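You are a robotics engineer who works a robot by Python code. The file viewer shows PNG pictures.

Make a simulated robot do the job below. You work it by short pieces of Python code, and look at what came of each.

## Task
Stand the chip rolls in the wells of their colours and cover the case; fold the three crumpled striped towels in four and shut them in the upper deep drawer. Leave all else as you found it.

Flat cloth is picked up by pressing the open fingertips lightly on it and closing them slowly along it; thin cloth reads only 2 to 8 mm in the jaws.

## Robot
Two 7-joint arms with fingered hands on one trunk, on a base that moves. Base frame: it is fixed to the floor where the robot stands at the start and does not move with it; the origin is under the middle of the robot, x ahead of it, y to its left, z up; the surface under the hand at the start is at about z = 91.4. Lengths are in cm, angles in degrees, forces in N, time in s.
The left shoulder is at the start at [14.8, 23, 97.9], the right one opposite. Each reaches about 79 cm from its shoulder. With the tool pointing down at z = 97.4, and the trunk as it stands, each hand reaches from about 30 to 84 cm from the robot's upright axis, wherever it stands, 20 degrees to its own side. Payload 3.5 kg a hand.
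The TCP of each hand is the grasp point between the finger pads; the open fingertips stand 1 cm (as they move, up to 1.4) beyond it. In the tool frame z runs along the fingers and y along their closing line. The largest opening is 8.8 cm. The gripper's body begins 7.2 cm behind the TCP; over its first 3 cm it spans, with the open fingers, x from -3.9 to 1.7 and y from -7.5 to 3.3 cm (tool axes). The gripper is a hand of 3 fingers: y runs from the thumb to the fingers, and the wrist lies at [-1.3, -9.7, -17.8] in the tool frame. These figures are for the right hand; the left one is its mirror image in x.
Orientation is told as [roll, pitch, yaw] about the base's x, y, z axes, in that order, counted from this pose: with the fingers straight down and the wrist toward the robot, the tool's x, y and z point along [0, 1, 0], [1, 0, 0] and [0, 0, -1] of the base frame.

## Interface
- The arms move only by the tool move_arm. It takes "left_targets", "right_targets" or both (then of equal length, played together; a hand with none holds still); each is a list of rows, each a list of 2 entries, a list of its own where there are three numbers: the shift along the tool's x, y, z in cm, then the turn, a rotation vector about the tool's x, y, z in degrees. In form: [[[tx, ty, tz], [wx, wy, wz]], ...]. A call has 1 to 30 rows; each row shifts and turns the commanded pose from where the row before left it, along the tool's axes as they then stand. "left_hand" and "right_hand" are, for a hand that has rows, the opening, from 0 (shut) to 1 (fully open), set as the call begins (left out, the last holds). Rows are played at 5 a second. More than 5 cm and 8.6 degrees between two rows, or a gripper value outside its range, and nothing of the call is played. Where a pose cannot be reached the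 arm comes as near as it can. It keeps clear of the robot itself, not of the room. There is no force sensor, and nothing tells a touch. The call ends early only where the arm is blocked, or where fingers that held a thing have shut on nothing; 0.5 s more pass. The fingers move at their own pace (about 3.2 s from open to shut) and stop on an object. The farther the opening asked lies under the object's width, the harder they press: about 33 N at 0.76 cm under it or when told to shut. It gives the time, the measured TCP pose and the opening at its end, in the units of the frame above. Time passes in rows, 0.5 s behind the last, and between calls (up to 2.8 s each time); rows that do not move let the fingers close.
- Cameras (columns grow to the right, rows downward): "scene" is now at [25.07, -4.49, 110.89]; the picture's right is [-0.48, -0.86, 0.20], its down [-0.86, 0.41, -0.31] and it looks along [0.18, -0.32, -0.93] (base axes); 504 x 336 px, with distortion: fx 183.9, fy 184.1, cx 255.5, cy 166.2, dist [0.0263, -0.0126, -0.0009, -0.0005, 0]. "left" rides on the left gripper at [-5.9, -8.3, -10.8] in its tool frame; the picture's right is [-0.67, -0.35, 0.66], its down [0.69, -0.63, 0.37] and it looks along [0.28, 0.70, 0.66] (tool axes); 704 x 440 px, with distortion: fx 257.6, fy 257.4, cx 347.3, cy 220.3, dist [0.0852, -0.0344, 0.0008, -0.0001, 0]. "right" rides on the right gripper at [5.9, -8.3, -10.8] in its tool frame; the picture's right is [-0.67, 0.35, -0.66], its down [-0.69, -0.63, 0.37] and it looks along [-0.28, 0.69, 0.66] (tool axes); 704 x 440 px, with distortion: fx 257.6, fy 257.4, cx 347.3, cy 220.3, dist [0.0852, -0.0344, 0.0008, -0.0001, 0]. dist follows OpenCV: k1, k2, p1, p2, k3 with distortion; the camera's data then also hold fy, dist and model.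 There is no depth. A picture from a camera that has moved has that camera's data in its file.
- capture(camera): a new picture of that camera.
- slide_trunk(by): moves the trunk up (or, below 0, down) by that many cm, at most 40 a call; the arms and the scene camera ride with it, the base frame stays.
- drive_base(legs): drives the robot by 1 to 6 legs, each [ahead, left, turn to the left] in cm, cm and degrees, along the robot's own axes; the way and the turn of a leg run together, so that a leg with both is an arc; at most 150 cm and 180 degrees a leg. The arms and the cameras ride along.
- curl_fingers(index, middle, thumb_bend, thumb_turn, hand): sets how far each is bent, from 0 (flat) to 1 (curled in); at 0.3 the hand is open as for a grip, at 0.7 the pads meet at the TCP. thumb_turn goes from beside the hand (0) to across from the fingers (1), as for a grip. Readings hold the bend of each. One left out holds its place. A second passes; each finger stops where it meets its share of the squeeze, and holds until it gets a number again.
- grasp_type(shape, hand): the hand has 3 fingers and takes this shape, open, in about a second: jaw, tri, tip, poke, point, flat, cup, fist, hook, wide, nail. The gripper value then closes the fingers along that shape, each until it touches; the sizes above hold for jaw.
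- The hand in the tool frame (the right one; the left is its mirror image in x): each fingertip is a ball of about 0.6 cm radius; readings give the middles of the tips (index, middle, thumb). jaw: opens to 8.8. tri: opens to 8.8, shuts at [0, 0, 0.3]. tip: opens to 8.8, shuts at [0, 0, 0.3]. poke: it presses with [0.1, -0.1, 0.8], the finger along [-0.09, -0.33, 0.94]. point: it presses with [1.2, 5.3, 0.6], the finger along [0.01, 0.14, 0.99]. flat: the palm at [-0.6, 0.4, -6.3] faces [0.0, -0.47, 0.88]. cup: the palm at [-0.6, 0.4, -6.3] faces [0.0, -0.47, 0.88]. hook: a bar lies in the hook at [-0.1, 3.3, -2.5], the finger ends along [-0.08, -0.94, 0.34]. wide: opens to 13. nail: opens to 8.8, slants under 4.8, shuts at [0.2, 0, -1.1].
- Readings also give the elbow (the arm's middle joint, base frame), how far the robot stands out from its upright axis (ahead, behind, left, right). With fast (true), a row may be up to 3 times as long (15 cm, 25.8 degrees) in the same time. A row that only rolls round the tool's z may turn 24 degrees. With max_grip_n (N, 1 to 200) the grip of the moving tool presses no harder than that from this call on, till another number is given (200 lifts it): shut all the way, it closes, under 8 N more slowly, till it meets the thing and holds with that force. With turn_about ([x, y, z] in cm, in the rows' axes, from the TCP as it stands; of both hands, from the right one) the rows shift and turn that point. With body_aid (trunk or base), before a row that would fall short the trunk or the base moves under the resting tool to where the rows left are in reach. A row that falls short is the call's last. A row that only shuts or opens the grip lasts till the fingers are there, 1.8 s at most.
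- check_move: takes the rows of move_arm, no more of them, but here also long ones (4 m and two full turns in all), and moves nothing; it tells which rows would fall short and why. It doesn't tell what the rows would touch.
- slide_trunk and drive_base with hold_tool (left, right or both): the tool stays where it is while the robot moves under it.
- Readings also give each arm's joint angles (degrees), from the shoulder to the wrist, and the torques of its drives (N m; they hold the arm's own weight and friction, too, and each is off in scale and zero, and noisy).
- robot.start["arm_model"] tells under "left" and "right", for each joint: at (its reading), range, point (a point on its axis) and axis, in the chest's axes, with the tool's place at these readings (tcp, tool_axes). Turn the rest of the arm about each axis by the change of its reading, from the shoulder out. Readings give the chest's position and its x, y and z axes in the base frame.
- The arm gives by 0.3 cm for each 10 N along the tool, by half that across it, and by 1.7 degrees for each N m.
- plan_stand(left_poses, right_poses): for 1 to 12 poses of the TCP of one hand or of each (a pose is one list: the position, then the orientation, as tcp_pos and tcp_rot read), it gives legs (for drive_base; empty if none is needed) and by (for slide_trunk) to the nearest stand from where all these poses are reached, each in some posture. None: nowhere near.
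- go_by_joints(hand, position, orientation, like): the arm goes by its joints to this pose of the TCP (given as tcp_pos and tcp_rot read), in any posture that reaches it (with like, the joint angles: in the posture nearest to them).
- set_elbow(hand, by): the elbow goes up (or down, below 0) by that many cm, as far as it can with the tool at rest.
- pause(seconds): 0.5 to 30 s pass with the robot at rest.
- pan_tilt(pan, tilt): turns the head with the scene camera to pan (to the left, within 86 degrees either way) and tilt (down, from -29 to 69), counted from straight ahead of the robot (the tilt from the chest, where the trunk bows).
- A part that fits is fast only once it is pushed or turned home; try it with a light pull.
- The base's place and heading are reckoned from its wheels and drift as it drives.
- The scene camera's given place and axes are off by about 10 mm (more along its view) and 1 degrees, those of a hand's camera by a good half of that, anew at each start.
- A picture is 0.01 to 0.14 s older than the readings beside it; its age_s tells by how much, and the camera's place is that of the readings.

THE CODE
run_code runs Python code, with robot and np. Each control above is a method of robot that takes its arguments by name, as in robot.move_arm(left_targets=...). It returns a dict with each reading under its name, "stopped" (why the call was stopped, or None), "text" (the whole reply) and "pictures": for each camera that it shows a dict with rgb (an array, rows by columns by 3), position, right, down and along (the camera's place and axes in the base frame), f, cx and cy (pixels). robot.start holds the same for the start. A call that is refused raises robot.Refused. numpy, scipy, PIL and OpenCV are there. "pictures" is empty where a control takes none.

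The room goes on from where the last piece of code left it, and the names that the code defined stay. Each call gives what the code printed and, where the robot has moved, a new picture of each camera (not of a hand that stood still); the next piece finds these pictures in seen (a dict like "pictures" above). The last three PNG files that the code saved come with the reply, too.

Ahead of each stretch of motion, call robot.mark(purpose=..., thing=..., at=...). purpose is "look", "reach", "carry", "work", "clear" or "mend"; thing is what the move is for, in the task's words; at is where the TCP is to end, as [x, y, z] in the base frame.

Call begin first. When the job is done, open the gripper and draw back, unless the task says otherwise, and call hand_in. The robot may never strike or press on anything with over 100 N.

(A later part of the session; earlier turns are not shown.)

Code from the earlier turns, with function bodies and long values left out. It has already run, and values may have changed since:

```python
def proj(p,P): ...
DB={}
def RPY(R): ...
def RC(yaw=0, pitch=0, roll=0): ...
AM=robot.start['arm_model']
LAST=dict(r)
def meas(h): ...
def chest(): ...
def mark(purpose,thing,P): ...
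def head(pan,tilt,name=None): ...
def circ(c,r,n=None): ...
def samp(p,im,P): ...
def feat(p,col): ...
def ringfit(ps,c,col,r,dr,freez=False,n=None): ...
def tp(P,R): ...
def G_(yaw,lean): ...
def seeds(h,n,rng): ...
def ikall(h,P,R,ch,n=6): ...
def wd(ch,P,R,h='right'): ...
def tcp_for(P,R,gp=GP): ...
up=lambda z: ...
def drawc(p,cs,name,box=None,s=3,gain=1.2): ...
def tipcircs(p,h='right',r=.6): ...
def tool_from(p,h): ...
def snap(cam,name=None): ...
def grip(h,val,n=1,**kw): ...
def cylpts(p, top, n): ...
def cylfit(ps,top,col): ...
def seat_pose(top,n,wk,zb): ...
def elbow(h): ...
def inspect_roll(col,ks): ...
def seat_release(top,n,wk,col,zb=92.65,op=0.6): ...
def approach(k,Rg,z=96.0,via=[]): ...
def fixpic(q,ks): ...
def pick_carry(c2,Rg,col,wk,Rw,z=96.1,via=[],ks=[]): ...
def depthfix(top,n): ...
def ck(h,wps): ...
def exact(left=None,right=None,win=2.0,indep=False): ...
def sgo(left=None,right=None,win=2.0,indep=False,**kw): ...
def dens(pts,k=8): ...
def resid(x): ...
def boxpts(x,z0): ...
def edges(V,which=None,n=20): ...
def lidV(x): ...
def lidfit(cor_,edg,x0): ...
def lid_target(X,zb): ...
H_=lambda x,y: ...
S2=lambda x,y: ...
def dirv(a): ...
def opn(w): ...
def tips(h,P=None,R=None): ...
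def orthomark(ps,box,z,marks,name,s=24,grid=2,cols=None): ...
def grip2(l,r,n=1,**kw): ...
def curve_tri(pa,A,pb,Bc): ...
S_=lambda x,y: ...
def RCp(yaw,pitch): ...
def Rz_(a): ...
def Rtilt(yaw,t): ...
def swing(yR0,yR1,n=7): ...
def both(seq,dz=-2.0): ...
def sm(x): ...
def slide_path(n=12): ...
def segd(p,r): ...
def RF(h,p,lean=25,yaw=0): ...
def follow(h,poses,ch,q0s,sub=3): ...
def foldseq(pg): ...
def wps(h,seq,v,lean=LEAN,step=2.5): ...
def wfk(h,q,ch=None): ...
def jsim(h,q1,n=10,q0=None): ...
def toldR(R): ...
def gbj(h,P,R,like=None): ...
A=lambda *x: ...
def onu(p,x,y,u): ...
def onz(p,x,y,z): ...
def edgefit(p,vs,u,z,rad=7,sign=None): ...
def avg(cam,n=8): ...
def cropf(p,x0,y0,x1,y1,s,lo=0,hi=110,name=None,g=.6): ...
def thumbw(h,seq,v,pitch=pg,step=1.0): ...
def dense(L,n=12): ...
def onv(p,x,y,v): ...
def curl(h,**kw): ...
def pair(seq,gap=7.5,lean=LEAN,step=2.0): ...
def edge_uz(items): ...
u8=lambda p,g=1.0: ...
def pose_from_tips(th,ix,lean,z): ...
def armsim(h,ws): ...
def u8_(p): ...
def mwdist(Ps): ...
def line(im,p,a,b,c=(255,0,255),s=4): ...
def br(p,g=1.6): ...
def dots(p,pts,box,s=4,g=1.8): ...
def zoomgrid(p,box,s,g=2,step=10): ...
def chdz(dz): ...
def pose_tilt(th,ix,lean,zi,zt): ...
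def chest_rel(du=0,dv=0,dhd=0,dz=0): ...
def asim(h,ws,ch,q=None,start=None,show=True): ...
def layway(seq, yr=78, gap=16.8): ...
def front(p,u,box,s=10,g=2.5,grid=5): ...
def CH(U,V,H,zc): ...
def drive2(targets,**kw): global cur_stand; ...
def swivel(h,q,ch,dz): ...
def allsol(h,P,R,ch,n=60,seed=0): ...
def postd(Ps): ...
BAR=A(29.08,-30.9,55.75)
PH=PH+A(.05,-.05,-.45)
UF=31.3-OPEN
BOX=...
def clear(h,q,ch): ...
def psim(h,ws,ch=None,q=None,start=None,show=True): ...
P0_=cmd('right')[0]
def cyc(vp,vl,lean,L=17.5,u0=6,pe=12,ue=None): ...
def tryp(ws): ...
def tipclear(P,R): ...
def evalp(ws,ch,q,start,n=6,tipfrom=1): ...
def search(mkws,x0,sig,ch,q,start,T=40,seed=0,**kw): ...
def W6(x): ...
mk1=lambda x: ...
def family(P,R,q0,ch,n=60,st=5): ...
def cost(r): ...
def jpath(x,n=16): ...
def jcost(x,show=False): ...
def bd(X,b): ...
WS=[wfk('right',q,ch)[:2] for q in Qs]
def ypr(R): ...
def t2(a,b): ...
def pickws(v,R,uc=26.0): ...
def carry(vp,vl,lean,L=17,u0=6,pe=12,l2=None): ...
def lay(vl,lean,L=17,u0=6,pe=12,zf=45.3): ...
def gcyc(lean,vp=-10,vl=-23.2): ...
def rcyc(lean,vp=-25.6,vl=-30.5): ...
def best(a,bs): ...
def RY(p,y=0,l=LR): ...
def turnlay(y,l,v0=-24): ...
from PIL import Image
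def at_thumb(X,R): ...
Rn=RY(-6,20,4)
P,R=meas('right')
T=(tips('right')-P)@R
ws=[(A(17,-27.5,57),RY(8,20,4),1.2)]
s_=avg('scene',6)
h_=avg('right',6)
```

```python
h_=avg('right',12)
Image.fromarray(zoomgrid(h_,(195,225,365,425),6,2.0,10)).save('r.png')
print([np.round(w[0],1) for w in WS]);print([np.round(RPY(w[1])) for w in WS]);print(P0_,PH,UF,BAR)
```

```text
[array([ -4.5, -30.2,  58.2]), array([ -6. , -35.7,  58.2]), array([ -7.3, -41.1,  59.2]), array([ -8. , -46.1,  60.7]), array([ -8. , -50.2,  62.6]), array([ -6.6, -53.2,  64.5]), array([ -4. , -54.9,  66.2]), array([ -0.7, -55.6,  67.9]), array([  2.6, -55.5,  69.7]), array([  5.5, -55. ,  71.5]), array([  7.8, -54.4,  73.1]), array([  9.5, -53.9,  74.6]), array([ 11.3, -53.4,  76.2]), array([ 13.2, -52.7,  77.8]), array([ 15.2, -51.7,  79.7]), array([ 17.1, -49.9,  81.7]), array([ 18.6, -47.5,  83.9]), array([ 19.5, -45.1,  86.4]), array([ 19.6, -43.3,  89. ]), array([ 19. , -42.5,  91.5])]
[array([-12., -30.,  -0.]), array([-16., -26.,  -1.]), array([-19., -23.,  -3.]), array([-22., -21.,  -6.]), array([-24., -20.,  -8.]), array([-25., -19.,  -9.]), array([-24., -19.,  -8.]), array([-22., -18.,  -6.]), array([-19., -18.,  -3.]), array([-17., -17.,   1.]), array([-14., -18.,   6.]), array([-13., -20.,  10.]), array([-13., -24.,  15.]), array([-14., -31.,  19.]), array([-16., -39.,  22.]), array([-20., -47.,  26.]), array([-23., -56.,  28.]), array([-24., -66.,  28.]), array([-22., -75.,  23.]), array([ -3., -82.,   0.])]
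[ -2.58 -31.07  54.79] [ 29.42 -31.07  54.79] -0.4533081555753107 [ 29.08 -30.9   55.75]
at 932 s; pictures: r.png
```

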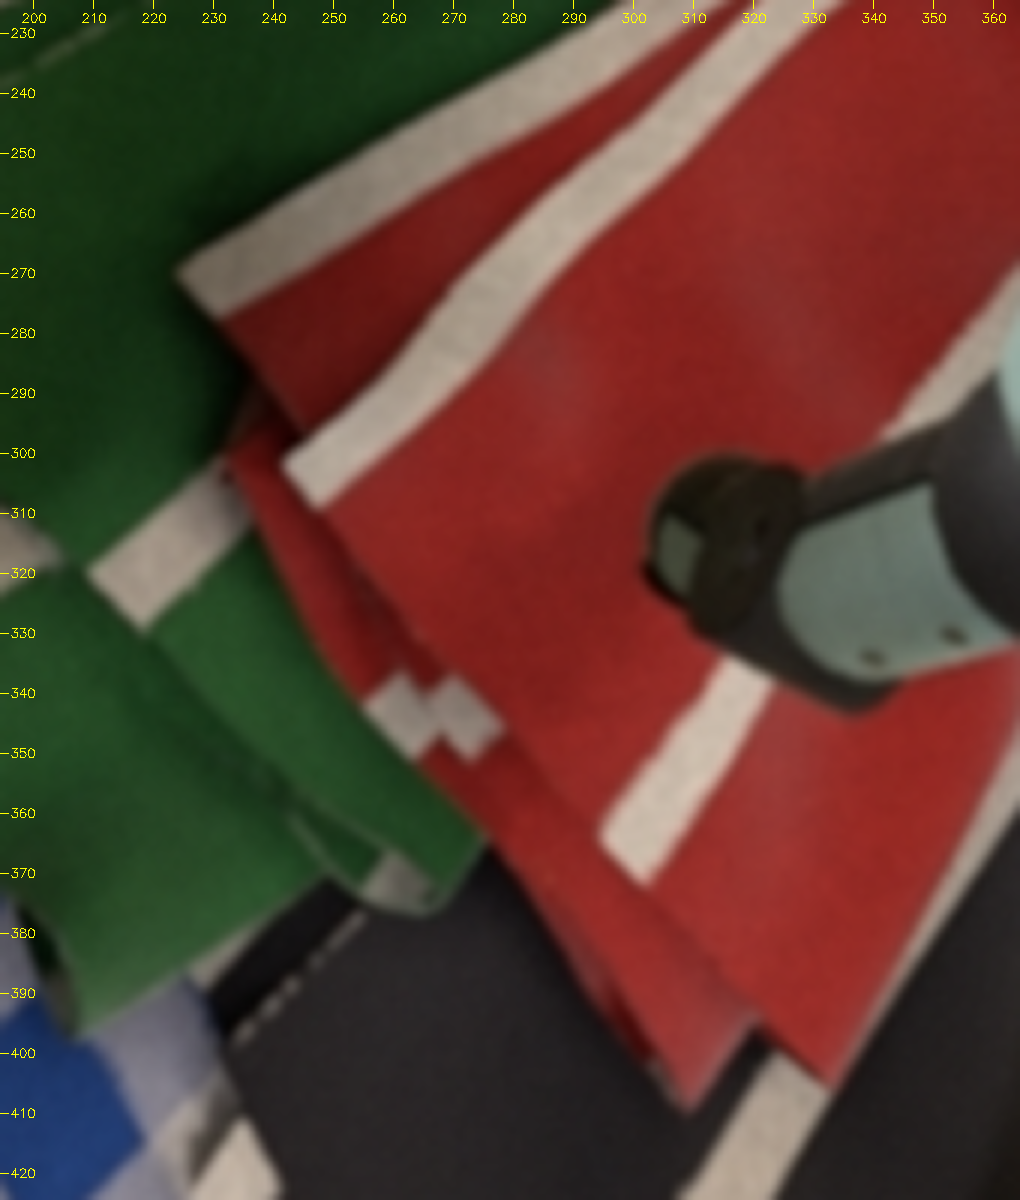

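```python
def trypath(ws,show=True):
    return psim('right',ws,show=show)
W1=[(A(15,-32,66),RC(12,2,-2),2.),(A(10,-42,72.5),RC(5,-8,-10),2.5),(A(1,-48,72.5),RC(0,-16,-18),2.5),(A(-5,-47,68),RC(0,-22,-20),2.),(A(-4.5,-42,61),RC(0,-28,-16),1.5)]
q,_,_=trypath(W1)
print(AM['right']['range'])
print(np.round(chest()[0],1))
```

```text
[ 15. -32.  66.] [ 102   72 -109  119   47  -37   74] el [-12. -49. 101.] 0.03 [(4.1, 'cam', 'frontin'), (4.6, 'cam', 'front')]
[ 10.  -42.   72.5] [ 100   98 -106  130   32  -35   75] el [-24. -51. 105.] 0.0 [(7.9, 'cam', 'front'), (8.6, 'cam', 'frontin')]
[  1.  -48.   72.5] [  86  115 -109  136  -13  -35  105] el [-33. -48. 106.] 0.01 [(4.0, 'up', 'post'), (7.2, 'fore', 'post')]
[ -5. -47.  68.] [  78  112 -123  135  -45  -55  137] el [-33. -48. 105.] 0.01 [(3.7, 'up', 'post'), (7.0, 'fore', 'post')]
[ -4.5 -42.   61. ] [  67   91 -125  127  -43  -81  151] el [-26. -51.  97.] 0.0 [(4.1, 'back', 'front'), (6.1, 'back', 'frontin')]
[[-66.0, 170.0], [-23.0, 147.0], [-147.0, 147.0], [2.0, 144.0], [-164.0, 164.0], [-164.0, 164.0], [-172.0, 172.0]]
[-17.6   2.6  98.6]
at 932 s; pictures: none, as the robot has not moved
```

```python
W2=[(A(15.5,-32,66),RC(12,3,-2),2.),(A(13,-43,71.5),RC(5,-4,-10),2.5),(A(6,-52,70),RC(0,-10,-16),2.5),(A(-3,-53,66),RC(-4,-14,-20),2.5),(A(-6,-47,62),RC(-2,-20,-18),2.),(A(-4.5,-42,60),RC(0,-28,-14),1.5)]
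q,_,_=trypath(W2);print()
W3=[(A(15.5,-32,66),RC(12,5,-2),2.),(A(11,-41,71.5),RC(5,3,-8),2.5),(A(1,-46,71.5),RC(0,0,-12),2.5),(A(-6,-45,68),RC(0,-5,-14),2.5),(A(-5.5,-42,60),RC(0,-20,-14),2.)]
q,_,_=trypath(W3);print()
W4=[(A(15.5,-32,66),RC(12,5,0),2.),(A(11,-41,71.5),RC(5,3,0),2.5),(A(1,-46,71.5),RC(0,0,0),2.5),(A(-6,-45,68),RC(0,-5,0),2.5),(A(-5.5,-42,60),RC(0,-20,-5),2.)]
q,_,_=trypath(W4);print()
W5=[(A(15.5,-32,66),RC(12,5,-5),2.),(A(11,-41,71.5),RC(0,3,-18),2.5),(A(1,-46,71.5),RC(-10,0,-26),2.5),(A(-6,-45,68),RC(-15,-5,-26),2.5),(A(-5.5,-42,60),RC(-12,-20,-20),2.)]
q,_,_=trypath(W5)
```

```text
[ 15.5 -32.   66. ] [ 104   71 -111  118   49  -37   73] el [-11. -49. 102.] 0.02 [(4.2, 'cam', 'frontin'), (4.7, 'cam', 'front')]
[ 13.  -43.   71.5] [ 106   90 -111  122   43  -34   68] el [-20. -51. 105.] 0.03 [(8.3, 'cam', 'front'), (8.9, 'cam', 'frontin')]
[  6. -52.  70.] [  90  104 -106  121    9  -25   85] el [-28. -50. 104.] 0.01 [(7.2, 'back', 'front'), (7.9, 'cam', 'front')]
[ -3. -53.  66.] [  73  109 -109  125  -31  -40  125] el [-31. -49. 105.] 0.01 [(3.4, 'back', 'front'), (5.7, 'up', 'post')]
[ -6. -47.  62.] [  63  101 -115  128  -43  -62  142] el [-30. -50. 101.] 0.0 [(3.2, 'back', 'front'), (5.8, 'back', 'frontin')]
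[ -4.5 -42.   60. ] [  57   91 -114  125  -47  -76  151] el [-28. -51.  96.] 0.02 [(4.1, 'back', 'front'), (6.0, 'back', 'frontin')]

[ 15.5 -32.   66. ] [ 106   70 -113  117   53  -37   71] el [-10. -48. 102.] 0.02 [(4.3, 'cam', 'frontin'), (4.8, 'cam', 'front')]
[ 11.  -41.   71.5] [ 114   89 -118  124   57  -38   62] el [-19. -50. 106.] 0.0 [(8.8, 'cam', 'front'), (9.4, 'cam', 'frontin')]
[  1.  -46.   71.5] [ 108  112 -121  135   41  -35   60] el [-31. -49. 106.] 0.0 [(5.5, 'up', 'post'), (8.0, 'back', 'front')]
[ -6. -45.  68.] [ 106  120 -138  139   -5  -31   87] el [-36. -47. 106.] 0.01 [(1.4, 'up', 'post'), (4.7, 'fore', 'post')]
[ -5.5 -42.   60. ] [  81   90 -140  128  -39  -75  149] el [-24. -51.  99.] 0.01 [(2.4, 'up', 'post'), (5.7, 'back', 'front')]

[ 15.5 -32.   66. ] [ 107   70 -114  116   55  -34   69] el [-10. -49. 102.] 0.03 [(4.3, 'cam', 'frontin'), (4.8, 'cam', 'front')]
[ 11.  -41.   71.5] [ 118   89 -124  120   68  -27   50] el [-20. -50. 107.] 0.01 [(9.1, 'back', 'rwall'), (11.1, 'cam', 'front')]
[  1.  -46.   71.5] [ 117  113 -129  127   70  -23   32] el [-32. -49. 106.] 0.01 [(5.0, 'up', 'post'), (8.0, 'back', 'front')]
[ -6. -45.  68.] [ 118  125 -144  131   42   -9   36] el [-38. -46. 104.] 0.02 [(-0.5, 'up', 'post'), (3.2, 'fore', 'post')]
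[ -5.5 -42.   60. ] [  84   93 -142  125  -53  -64  160] el [-25. -51. 100.] 0.03 [(1.0, 'up', 'post'), (4.4, 'fore', 'post')]

[ 15.5 -32.   66. ] [ 106   69 -112  118   51  -41   74] el [-10. -48. 102.] 0.02 [(4.2, 'cam', 'frontin'), (4.7, 'cam', 'front')]
[ 11.  -41.   71.5] [ 111   85 -114  129   50  -58   79] el [-18. -50. 105.] 0.03 [(8.4, 'cam', 'front'), (8.9, 'cam', 'frontin')]
[  1.  -46.   71.5] [ 118  101 -134  141   33  -68   92] el [-26. -50. 106.] 0.02 [(7.5, 'back', 'front'), (8.5, 'back', 'frontin')]
[ -6. -45.  68.] [ 107  103 -144  141    6  -69  113] el [-28. -50. 105.] 2.55 [(4.0, 'back', 'front'), (5.9, 'back', 'frontin')]
[ -5.5 -42.   60. ] [  79   81 -139  133  -11 -102  153] el [-20. -51.  96.] 2.08 [(3.1, 'back', 'front'), (5.3, 'back', 'frontin')]
at 932 s; pictures: none, as the robot has not moved
```

```python
W2=[(A(15.8,-32,66),RC(12,3,-2),2.),(A(13,-43,71.5),RC(5,-4,-10),2.5),(A(6,-53,70),RC(0,-11,-16),2.5),(A(-3.5,-54,65.5),RC(-4,-17,-20),2.5),(A(-6.3,-47,61.5),RC(-2,-24,-18),2.),(A(-3.6,-41,60),RC(0,-30,-12),1.5)]
q,_,_=trypath(W2);print()
B0=dict(BOX)
for k in ('front','frontin','lwall','rwall'):BOX.pop(k)
PU=[(A(10,-41,60),RC(0,-32,-8),2.),(A(20,-41,60),RC(0,-34,-5),2.),(A(30.3,-41,60),RC(0,-35,-3),1.)]
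psim('right',PU,q=q,start=W2[-1][:2])
BOX.update(B0)
print(exact(right=W2))
```

```text
[ 15.8 -32.   66. ] [ 104   71 -111  117   50  -37   73] el [-11. -49. 102.] 0.02 [(4.2, 'cam', 'frontin'), (4.7, 'cam', 'front')]
[ 13.  -43.   71.5] [ 106   90 -111  122   43  -34   68] el [-20. -51. 105.] 0.03 [(8.4, 'cam', 'front'), (9.0, 'cam', 'frontin')]
[  6. -53.  70.] [  88  104 -105  119    5  -23   88] el [-28. -50. 104.] 0.02 [(7.3, 'back', 'front'), (7.7, 'cam', 'front')]
[ -3.5 -54.   65.5] [  68  108 -108  122  -40  -43  136] el [-31. -49. 104.] 0.02 [(3.6, 'back', 'front'), (5.8, 'up', 'post')]
[ -6.3 -47.   61.5] [  58   99 -113  125  -47  -69  149] el [-30. -50. 100.] 0.0 [(3.6, 'back', 'front'), (5.9, 'up', 'post')]
[ -3.6 -41.   60. ] [  55   90 -112  125  -49  -76  152] el [-27. -51.  96.] 0.01 [(3.4, 'back', 'front'), (5.3, 'back', 'frontin')]

[ 10. -41.  60.] [  68   79 -106  114  -39  -61  148] el [-20. -51.  93.] 0.0 [(8.8, 'up', 'post'), (13.3, 'fore', 'post')]
[ 20. -41.  60.] [  75   68 -102   99  -37  -51  149] el [-14. -49.  91.] 0.03 [(12.0, 'up', 'post'), (19.1, 'fore', 'post')]
[ 30.3 -41.   60. ] [  80   54 -100   77  -42  -38  155] el [ -8. -46.  89.] 0.0 [(2.0, 'back', 'cab'), (8.8, 'collar', 'cab')]
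True
at 932 s; pictures: scene
```

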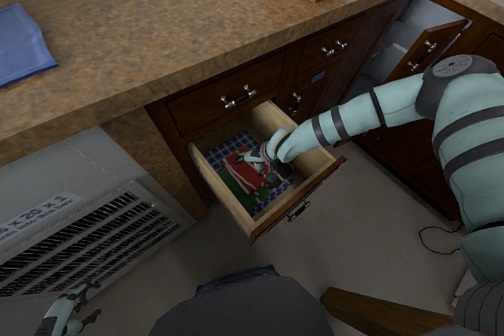

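```python
mark('reach','upper deep drawer',W2[-1][0])
sgo(right=W2[:3],rh=0,max_grip_n=30)
q,W,C=psim('right',W2[3:])
print(elbow('right') if callable(elbow) else None)
if C>2.8 and W<.3:
    sgo(right=W2[3:])
    print(elbow('right'),tips('right'))
s_=avg('scene',4);h_=avg('right',4)
Image.fromarray(br(s_,1.6)['rgb']).resize((1512,1008),Image.LANCZOS).save('s.png')
```

```text
right P [  5.94 -52.97  70.05] rpy [-16.   -11.1   -0.08] w 0.0 cmd-meas [ 0.06 -0.03 -0.05] q [  84  105 -101  120    5  -24   88]
[ -3.5 -54.   65.5] [  64  108 -103  122  -40  -43  135] el [-31. -49. 104.] 0.02 [(3.6, 'back', 'front'), (5.7, 'up', 'post')]
[ -6.3 -47.   61.5] [  54   99 -108  125  -46  -68  148] el [-30. -50. 100.] 0.0 [(3.6, 'back', 'front'), (5.7, 'up', 'post')]
[ -3.6 -41.   60. ] [  52   90 -107  125  -49  -74  151] el [-28. -51.  95.] 0.01 [(3.5, 'back', 'front'), (5.4, 'back', 'frontin')]
[-28.67 -50.17 104.5 ]
right P [ -3.62 -40.9   60.1 ] rpy [-11.9  -29.9    0.02] w 0.0 cmd-meas [ 0.02 -0.1  -0.1 ] q [  56   90 -113  126  -48  -76  152]
[-27.37 -51.07  95.7 ] [[ -3.27 -40.42  59.76]
 [ -3.46 -41.92  60.05]
 [ -3.87 -40.98  59.74]]
at 940 s; pictures: scene, right, s.png
```

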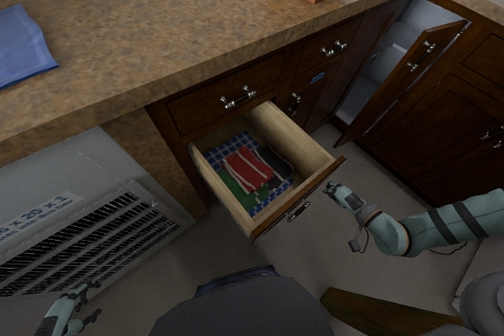

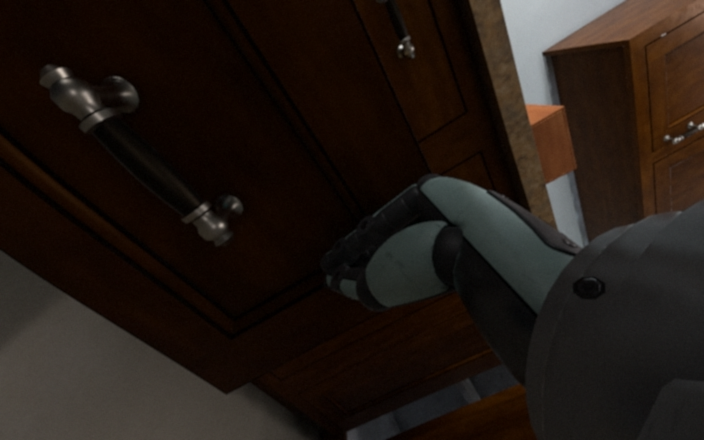

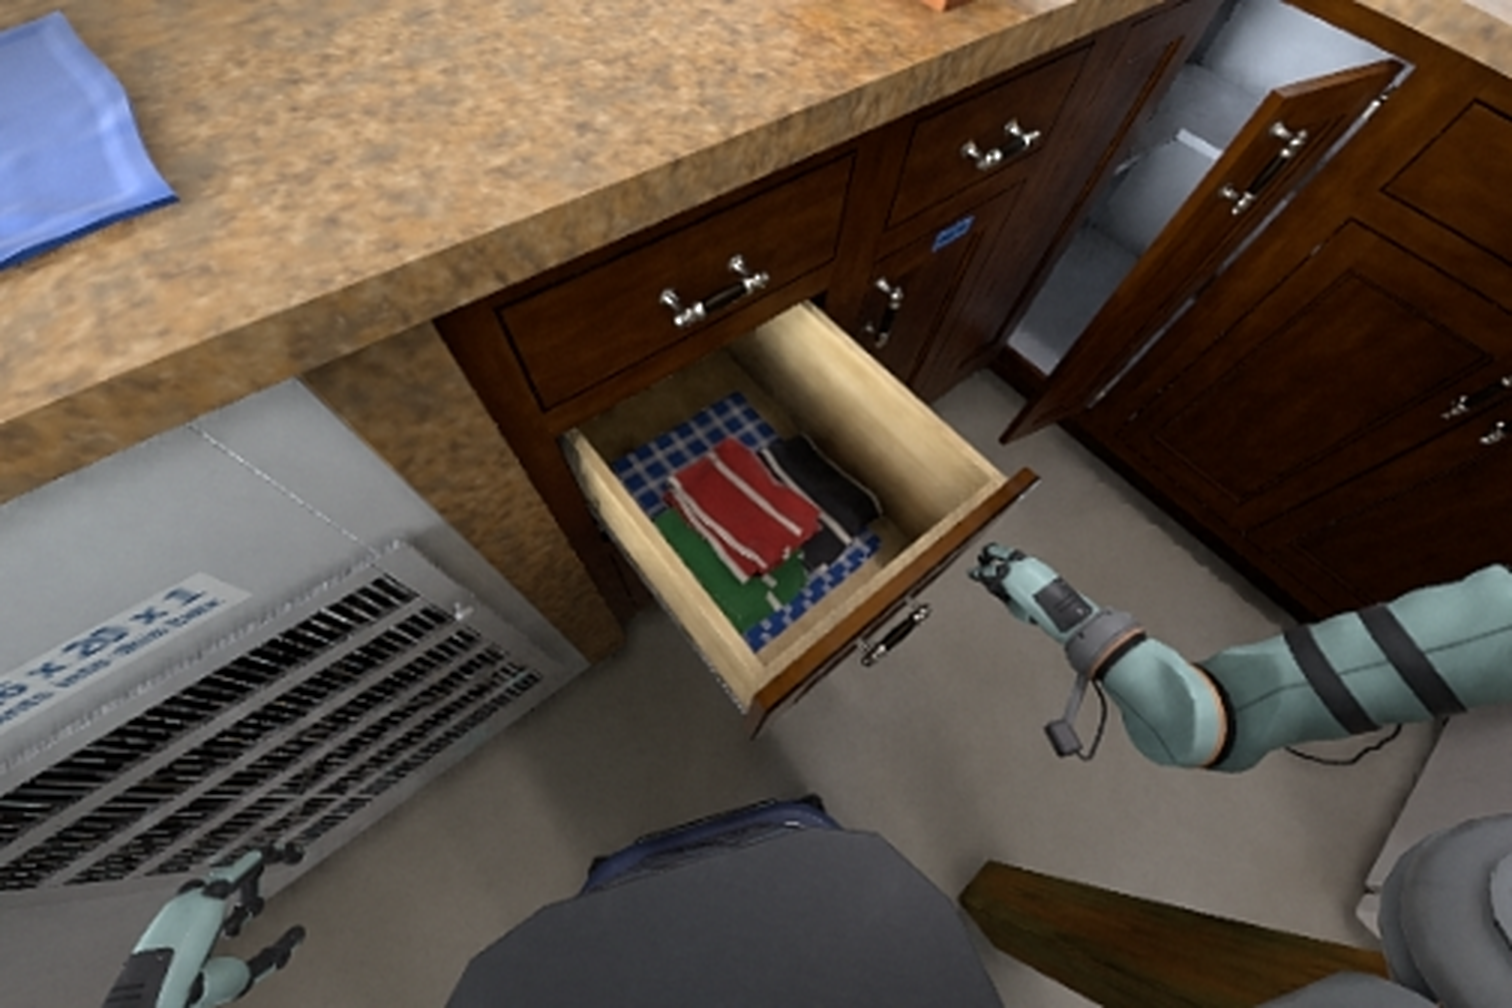

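```python
mark('work','upper deep drawer',A(30.4,-40.3,59))
PU=[(A(-0.6,-40.3,59),RC(0,-31,-11),.7),(A(10,-40.3,59),RC(0,-32,-8),1.8),(A(26.5,-40.3,59),RC(0,-35,-4),1.8),(A(29.6,-40.3,59),RC(0,-35,-4),.6)]
sgo(right=PU)
print(tips('right'),LAST.get('right_torques'),[k for k in LAST if 'torq' in k])
s_=avg('scene',4);h_=avg('right',4)
Image.fromarray(zoomgrid(s_,(140,50,340,220),6,2.6,10)).save('s.png')
Image.fromarray(br(h_,2.4)['rgb']).resize((1408,880),Image.LANCZOS).save('r.png')
```

```text
right P [ 29.32 -40.19  58.84] rpy [ -3.9  -35.3   -0.38] w 0.0 cmd-meas [ 0.28 -0.11  0.16] q [ 78  54 -99  80 -38 -42 151]
[[ 29.68 -39.75  58.71]
 [ 29.14 -41.14  58.59]
 [ 29.   -40.22  58.26]] None ['left_joint torques', 'right_joint torques']
at 946 s; pictures: scene, right, s.png, r.png
```

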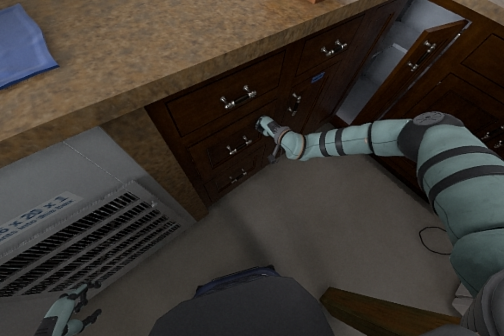

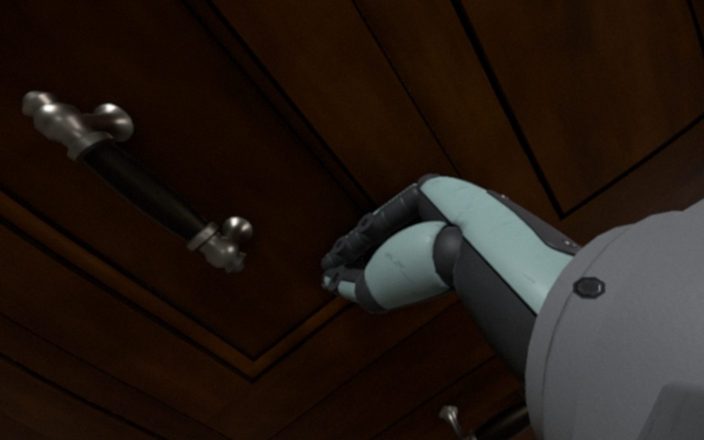

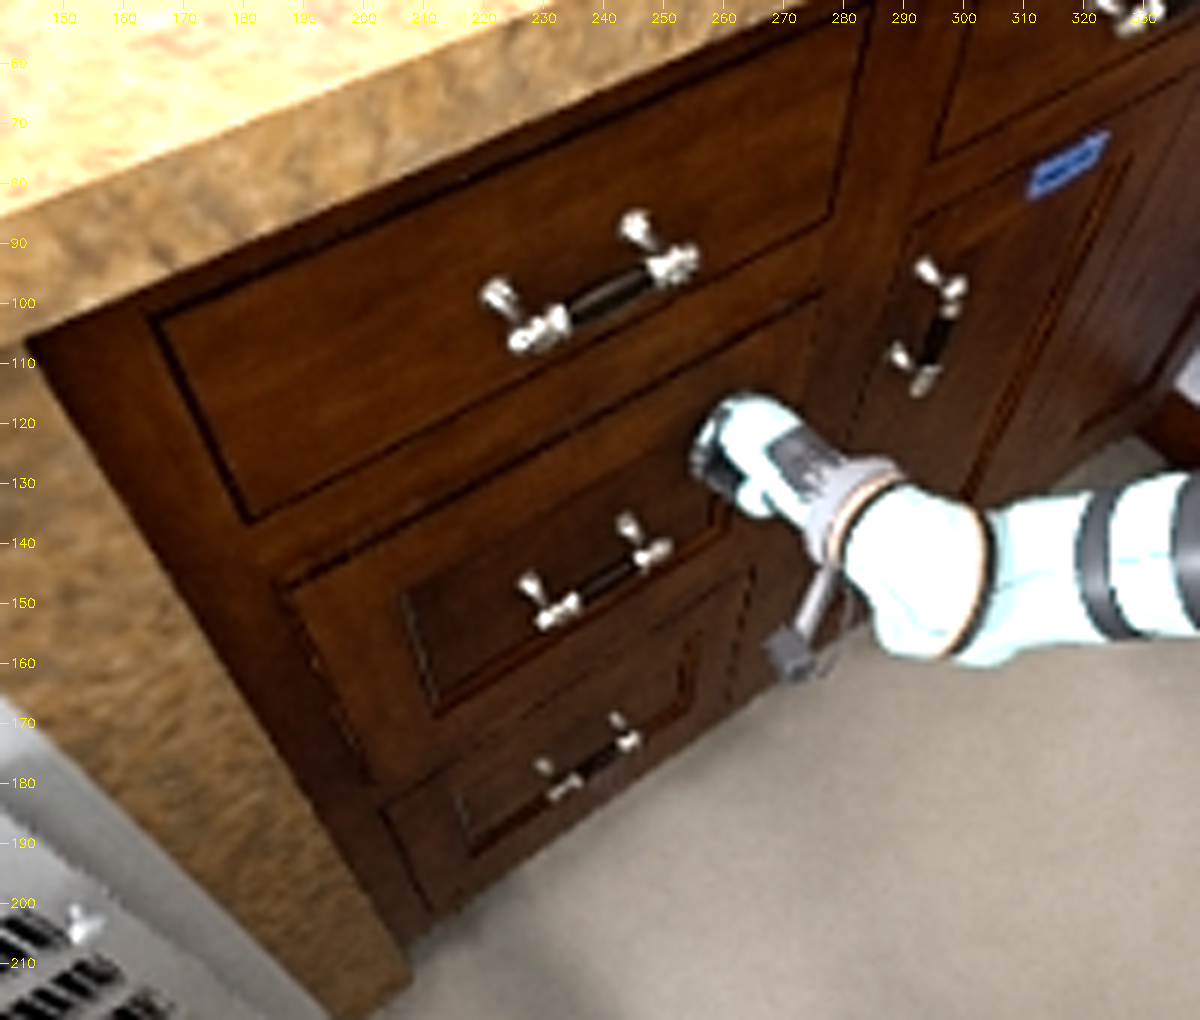

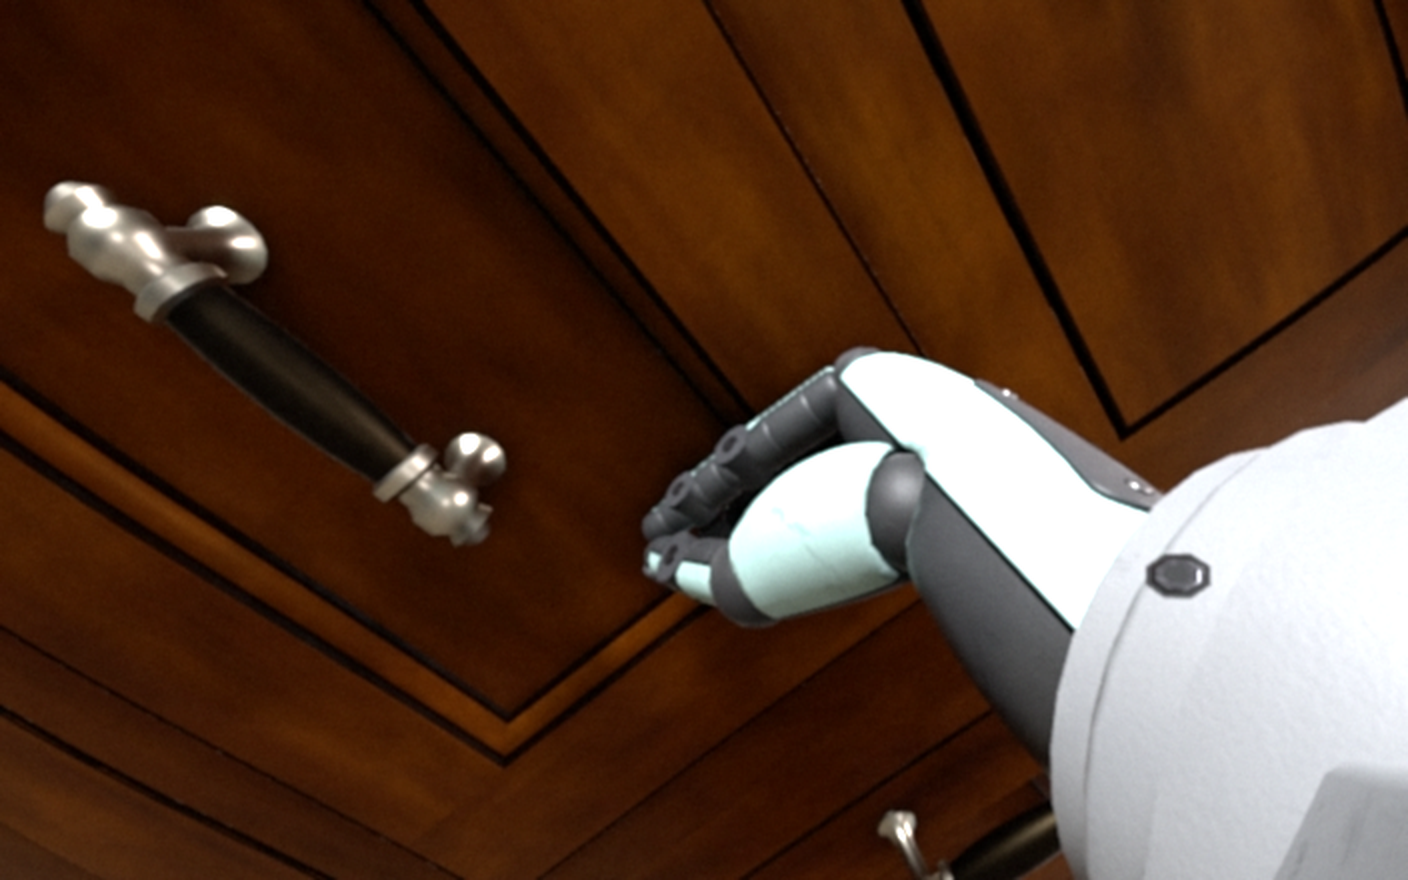

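```python
print(list(DB)[-40:])
s_=avg('scene',10);h_=avg('right',6)
print(h_['position'],s_['position'])
for u in (28.5,29.08): print(u,proj(h_,A(u,-30.9,55.75))[0],proj(s_,A(u,-30.9,55.75))[0])
Image.fromarray(zoomgrid(s_,(180,80,290,200),9,2.8,5)).save('s.png')
Image.fromarray(zoomgrid(h_,(10,60,290,300),5,2.8,10)).save('r.png')
print(LAST['right_joint torques'])
```

```text
['zbr', 'zc', 'zcr', 'zd0', 'zd', 'zdr', 'ze', 'zer', 'zf', 'zfr', 'zg0', 'zg0s', 'zh0', 'zh0s', 'zi', 'zir', 'zj', 'zjr', 'zk', 'zkr', 'zl', 'zlr', 'zm', 'zmr', 'zn', 'znr', 'zo', 'zor', 'zp', 'zpr', 'zq', 'zqr', 'zr0', 'zr0s', 'zs0', 'zs0s', 'zt0', 'zt0s', 's.png', 'r.png']
[ 15.73 -32.99  63.11] [ -2.67  -7.66 113.41]
28.5 [159.43 192.99] [240.02 145.83]
29.08 [166.22 190.01] [239.09 144.78]
[28.49, 10.7, 6.6, -3.12, -0.52, -2.02, 0.1]
at 946 s; pictures: s.png, r.png
```

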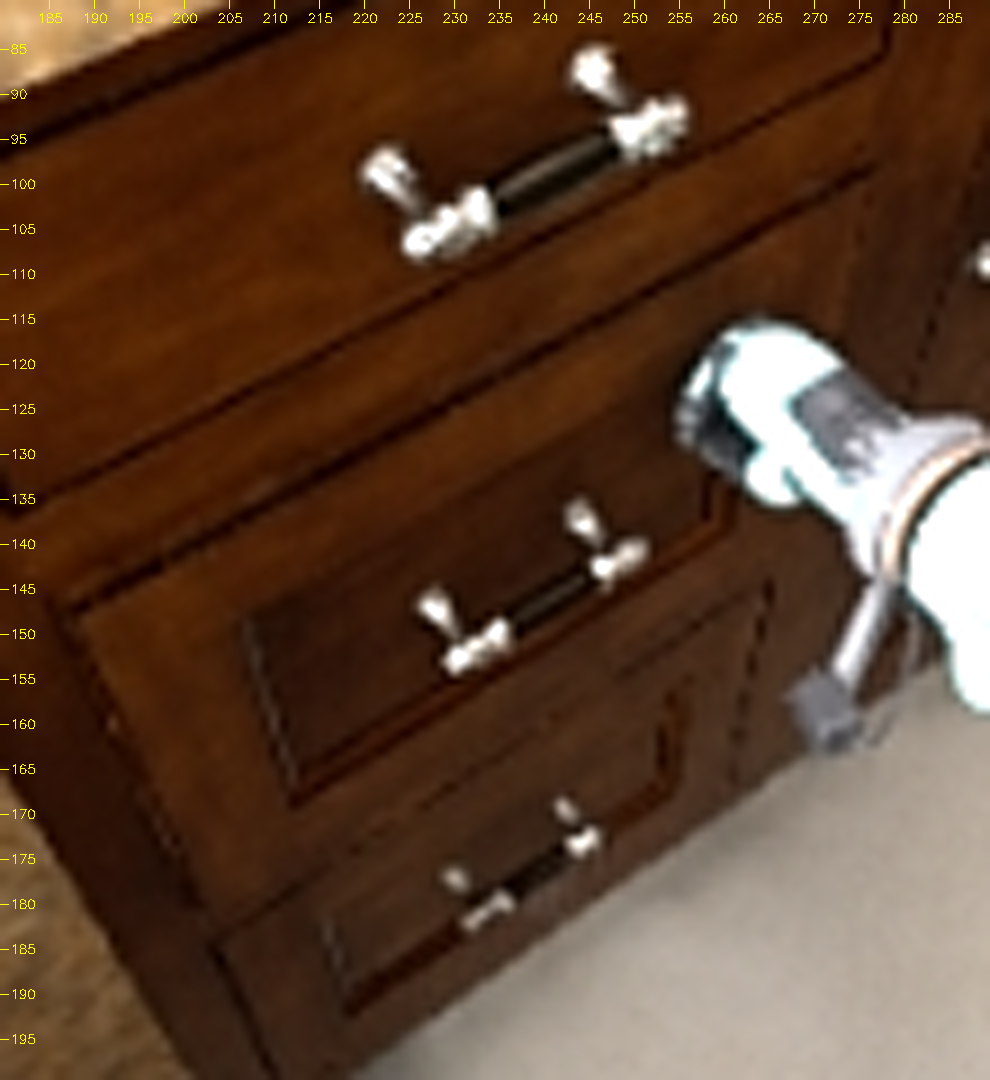

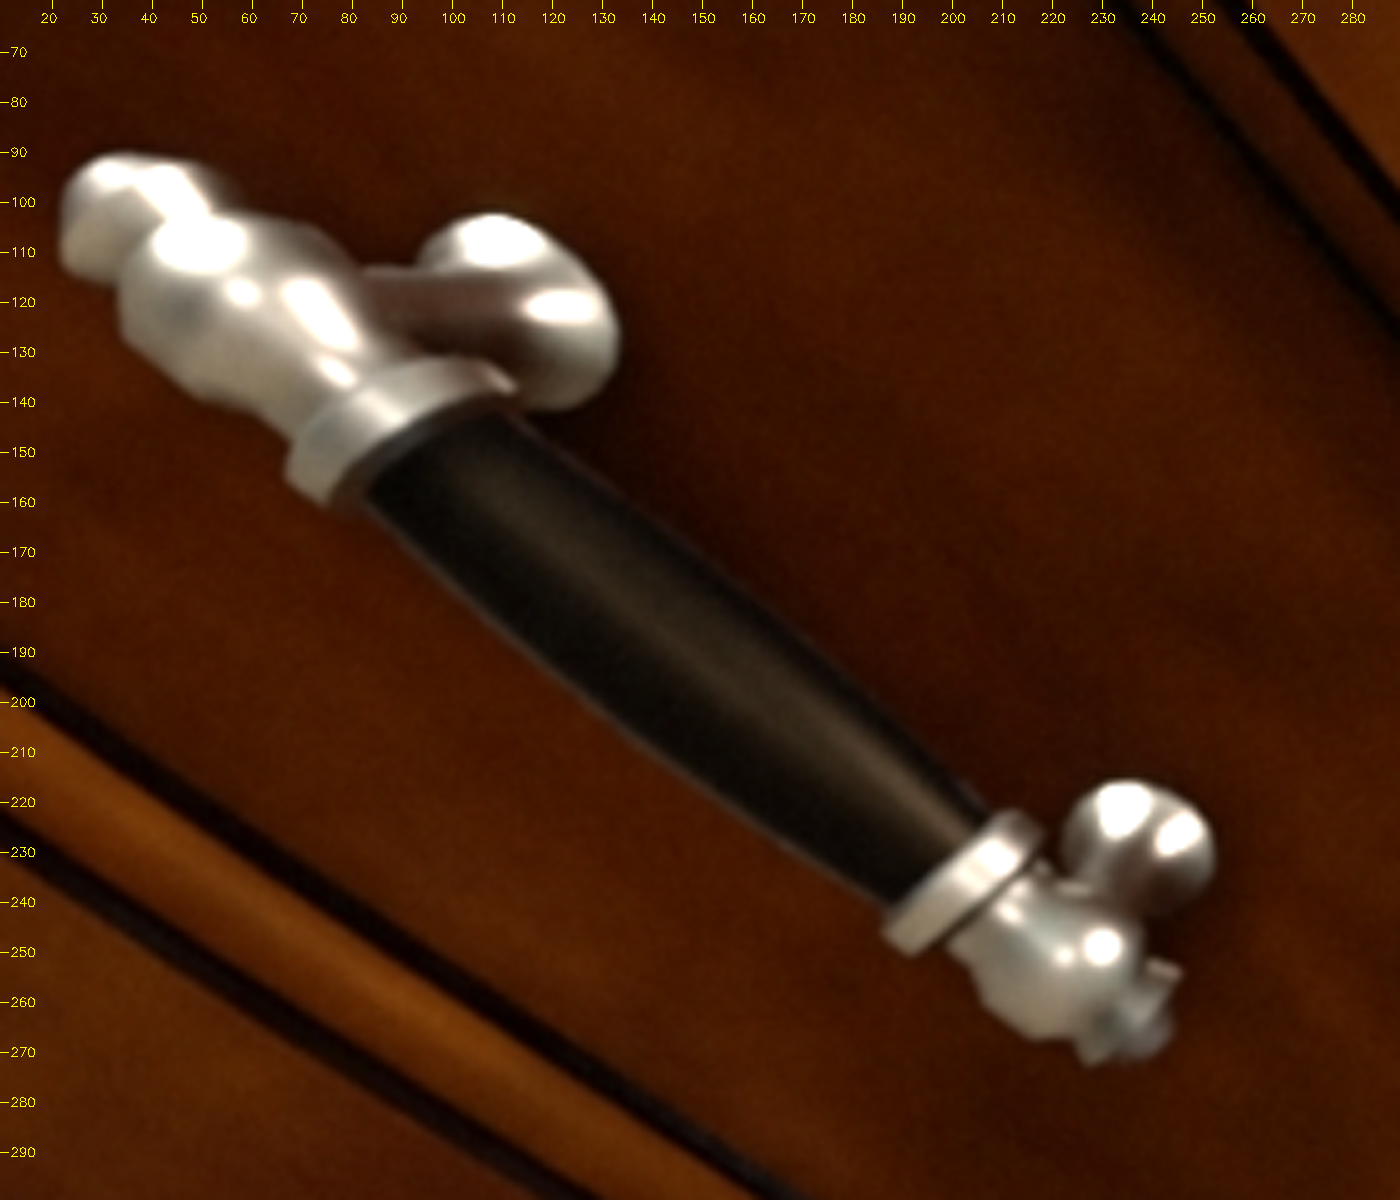

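```python
hC=h_;sC=s_
def relpos(p): return np.array(p['position'])
for u in (30.15,30.6,31.0):
    m0=meas('right')[0][0]
    sgo(right=[(A(u,-40.3,59),RC(0,-35,-4),.3)])
    m1=meas('right')[0][0];print('moved',round(m1-m0,2),'defl',round(u-m1,2),LAST['right_joint torques'],np.round(tips('right')[:,0],2))
    if u-m1>0.42: break
s_=avg('scene',10);h_=avg('right',6)
for u in (28.5,29.08): print(u,proj(h_,A(u,-30.9,55.75))[0],proj(s_,A(u,-30.9,55.75))[0])
Image.fromarray(zoomgrid(s_,(180,80,290,200),9,2.8,5)).save('s.png')
Image.fromarray(br(h_,2.4)['rgb']).resize((1408,880),Image.LANCZOS).save('r.png')
```

```text
right P [ 29.89 -40.22  58.85] rpy [ -3.8  -35.3   -0.48] w 0.0 cmd-meas [ 0.26 -0.08  0.15] q [ 78  53 -99  79 -39 -41 151]
moved 0.6 defl 0.26 [28.56, 9.8, 6.07, -2.49, -0.47, -1.86, 0.08] [30.28 29.7  29.57]
right P [ 30.28 -40.33  58.84] rpy [ -3.6  -35.3   -0.68] w 0.0 cmd-meas [0.32 0.03 0.16] q [ 78  53 -99  78 -39 -41 151]
moved 0.4 defl 0.32 [28.07, 7.13, 6.32, -0.86, -0.82, -1.68, 0.05] [30.68 30.11 29.96]
right P [ 30.43 -40.29  58.89] rpy [ -3.8  -35.8   -0.58] w 0.0 cmd-meas [ 0.57 -0.01  0.11] q [ 78  52 -98  77 -40 -41 152]
moved 0.15 defl 0.57 [31.88, 6.76, 7.45, -2.81, -0.76, -2.03, 0.08] [30.83 30.11 30.  ]
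28.5 [141.38 198.66] [239.86 145.79]
29.08 [149.59 195.17] [238.93 144.75]
at 949 s; pictures: scene, right, s.png, r.png
```

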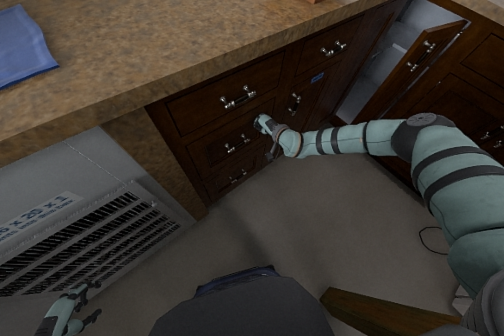

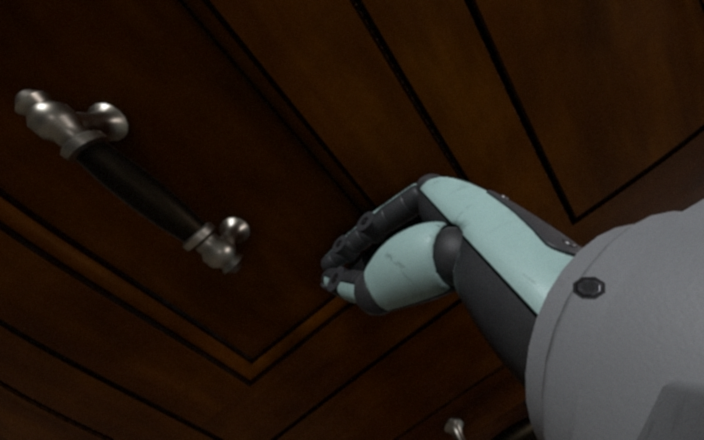

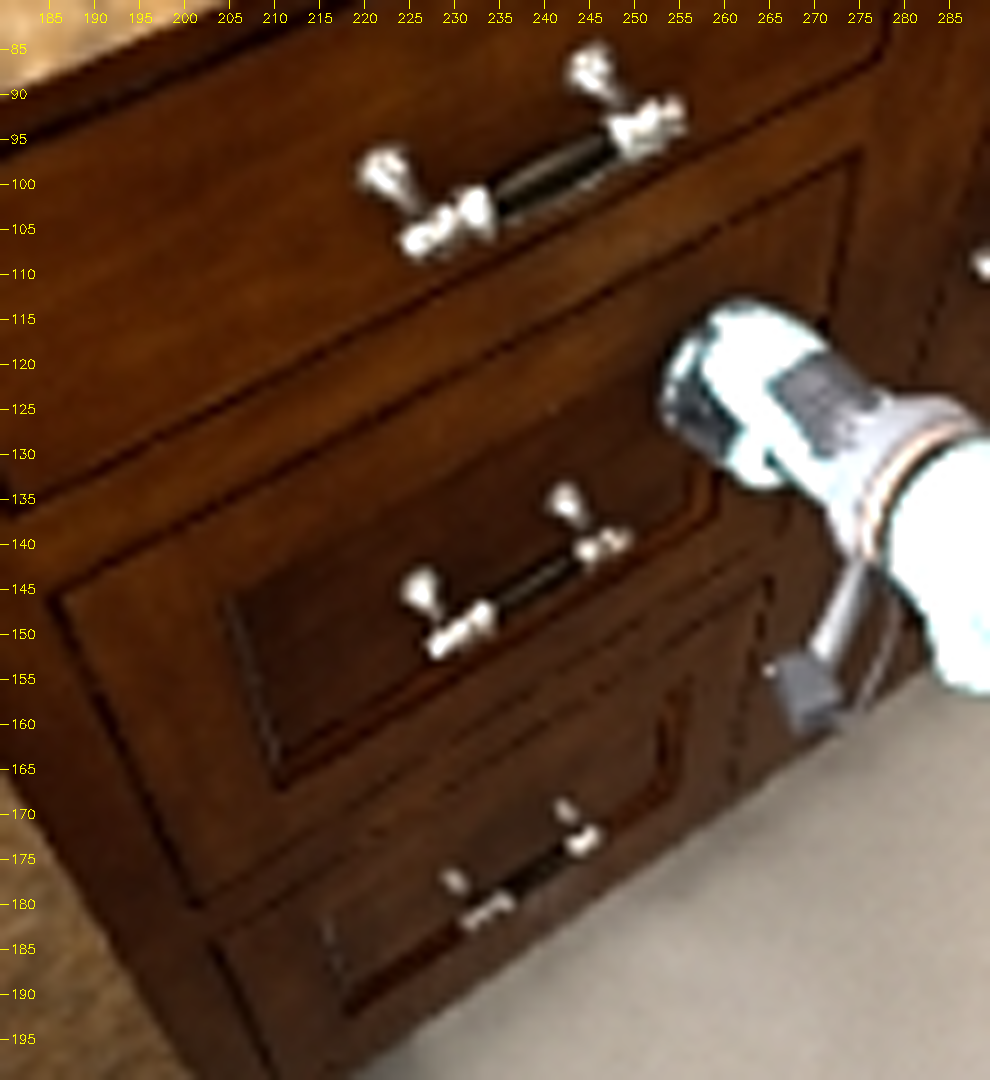

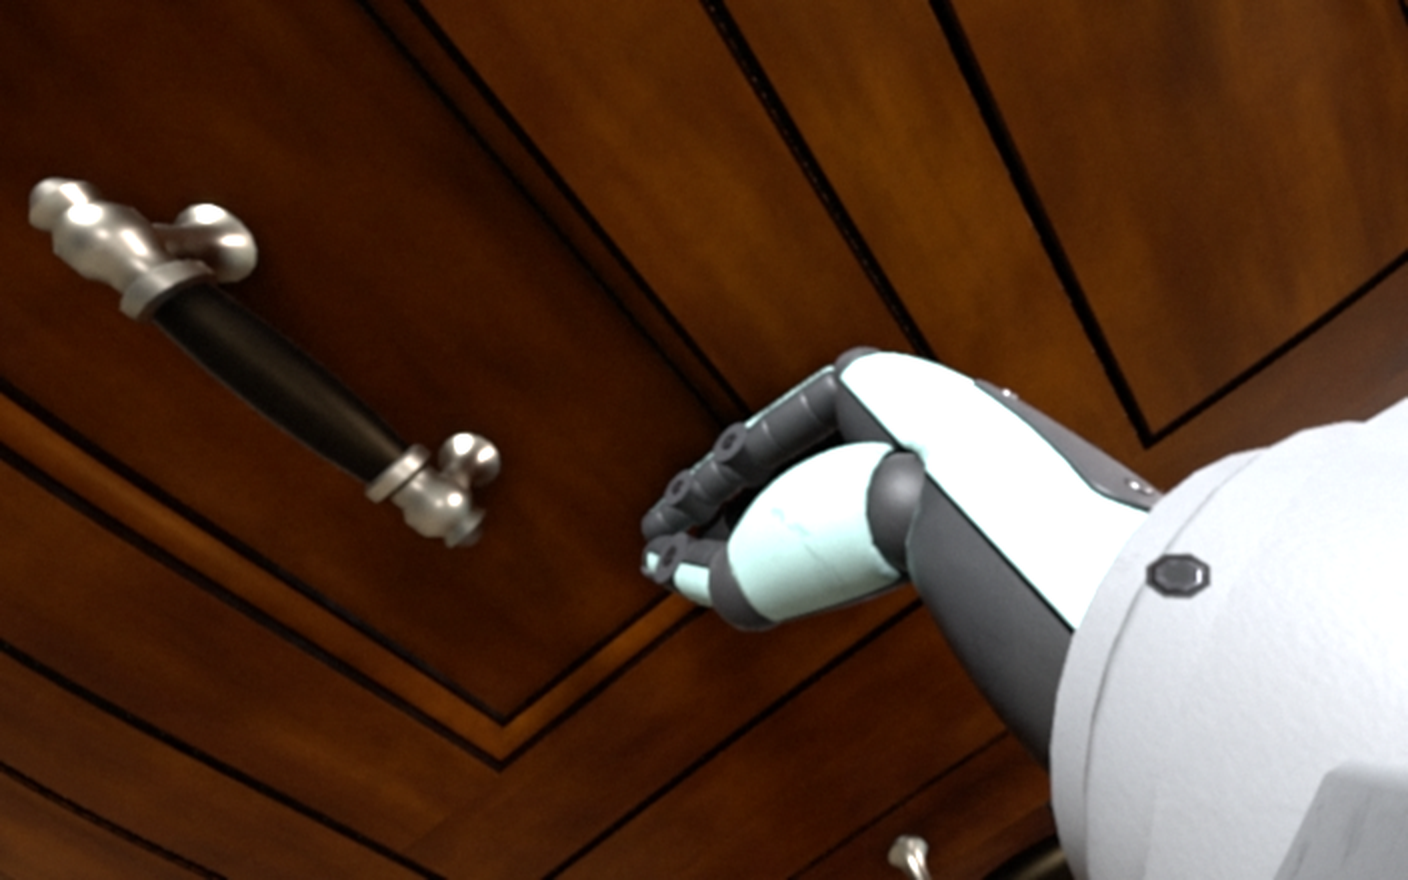

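```python
for k in ('front','frontin','lwall','rwall'):BOX.pop(k)
BK=[(A(24,-40.3,59.5),RC(0,-35,-4),1.5),(A(11,-40.3,61),RC(0,-32,-8),2.)]
print(psim('right',BK))
mark('clear','upper deep drawer',BK[-1][0])
sgo(right=BK,rh=1)
s_=avg('scene',8)
Image.fromarray(br(s_,1.9)['rgb']).resize((1512,1008),Image.LANCZOS).save('s.png')
mark('look','case and counter',BK[-1][0])
head(-15,14,'fin')
s2=avg('scene',8)
Image.fromarray(br(s2,1.2)['rgb']).resize((1512,1008),Image.LANCZOS).save('s2.png')
```

```text
[ 24.  -40.3  59.5] [ 75  61 -99  91 -39 -46 150] el [-12. -48.  90.] 0.01 [(3.1, 'back', 'cab'), (9.7, 'collar', 'cab')]
[ 11.  -40.3  61. ] [  68   78 -103  115  -36  -60  144] el [-20. -51.  93.] 0.03 [(9.9, 'back', 'cab'), (12.5, 'back', 'hndl')]
(array([  68.27,   78.49, -103.07,  115.47,  -35.76,  -59.76,  143.8 ]), 0.028919554459901693, 3.1)
right P [ 10.98 -40.27  61.13] rpy [ -8.1  -32.     0.02] w 8.18 cmd-meas [ 0.02 -0.03 -0.13] q [  68   79 -103  117  -36  -61  143]
at 956 s; pictures: scene, right, s.png, s2.png
```

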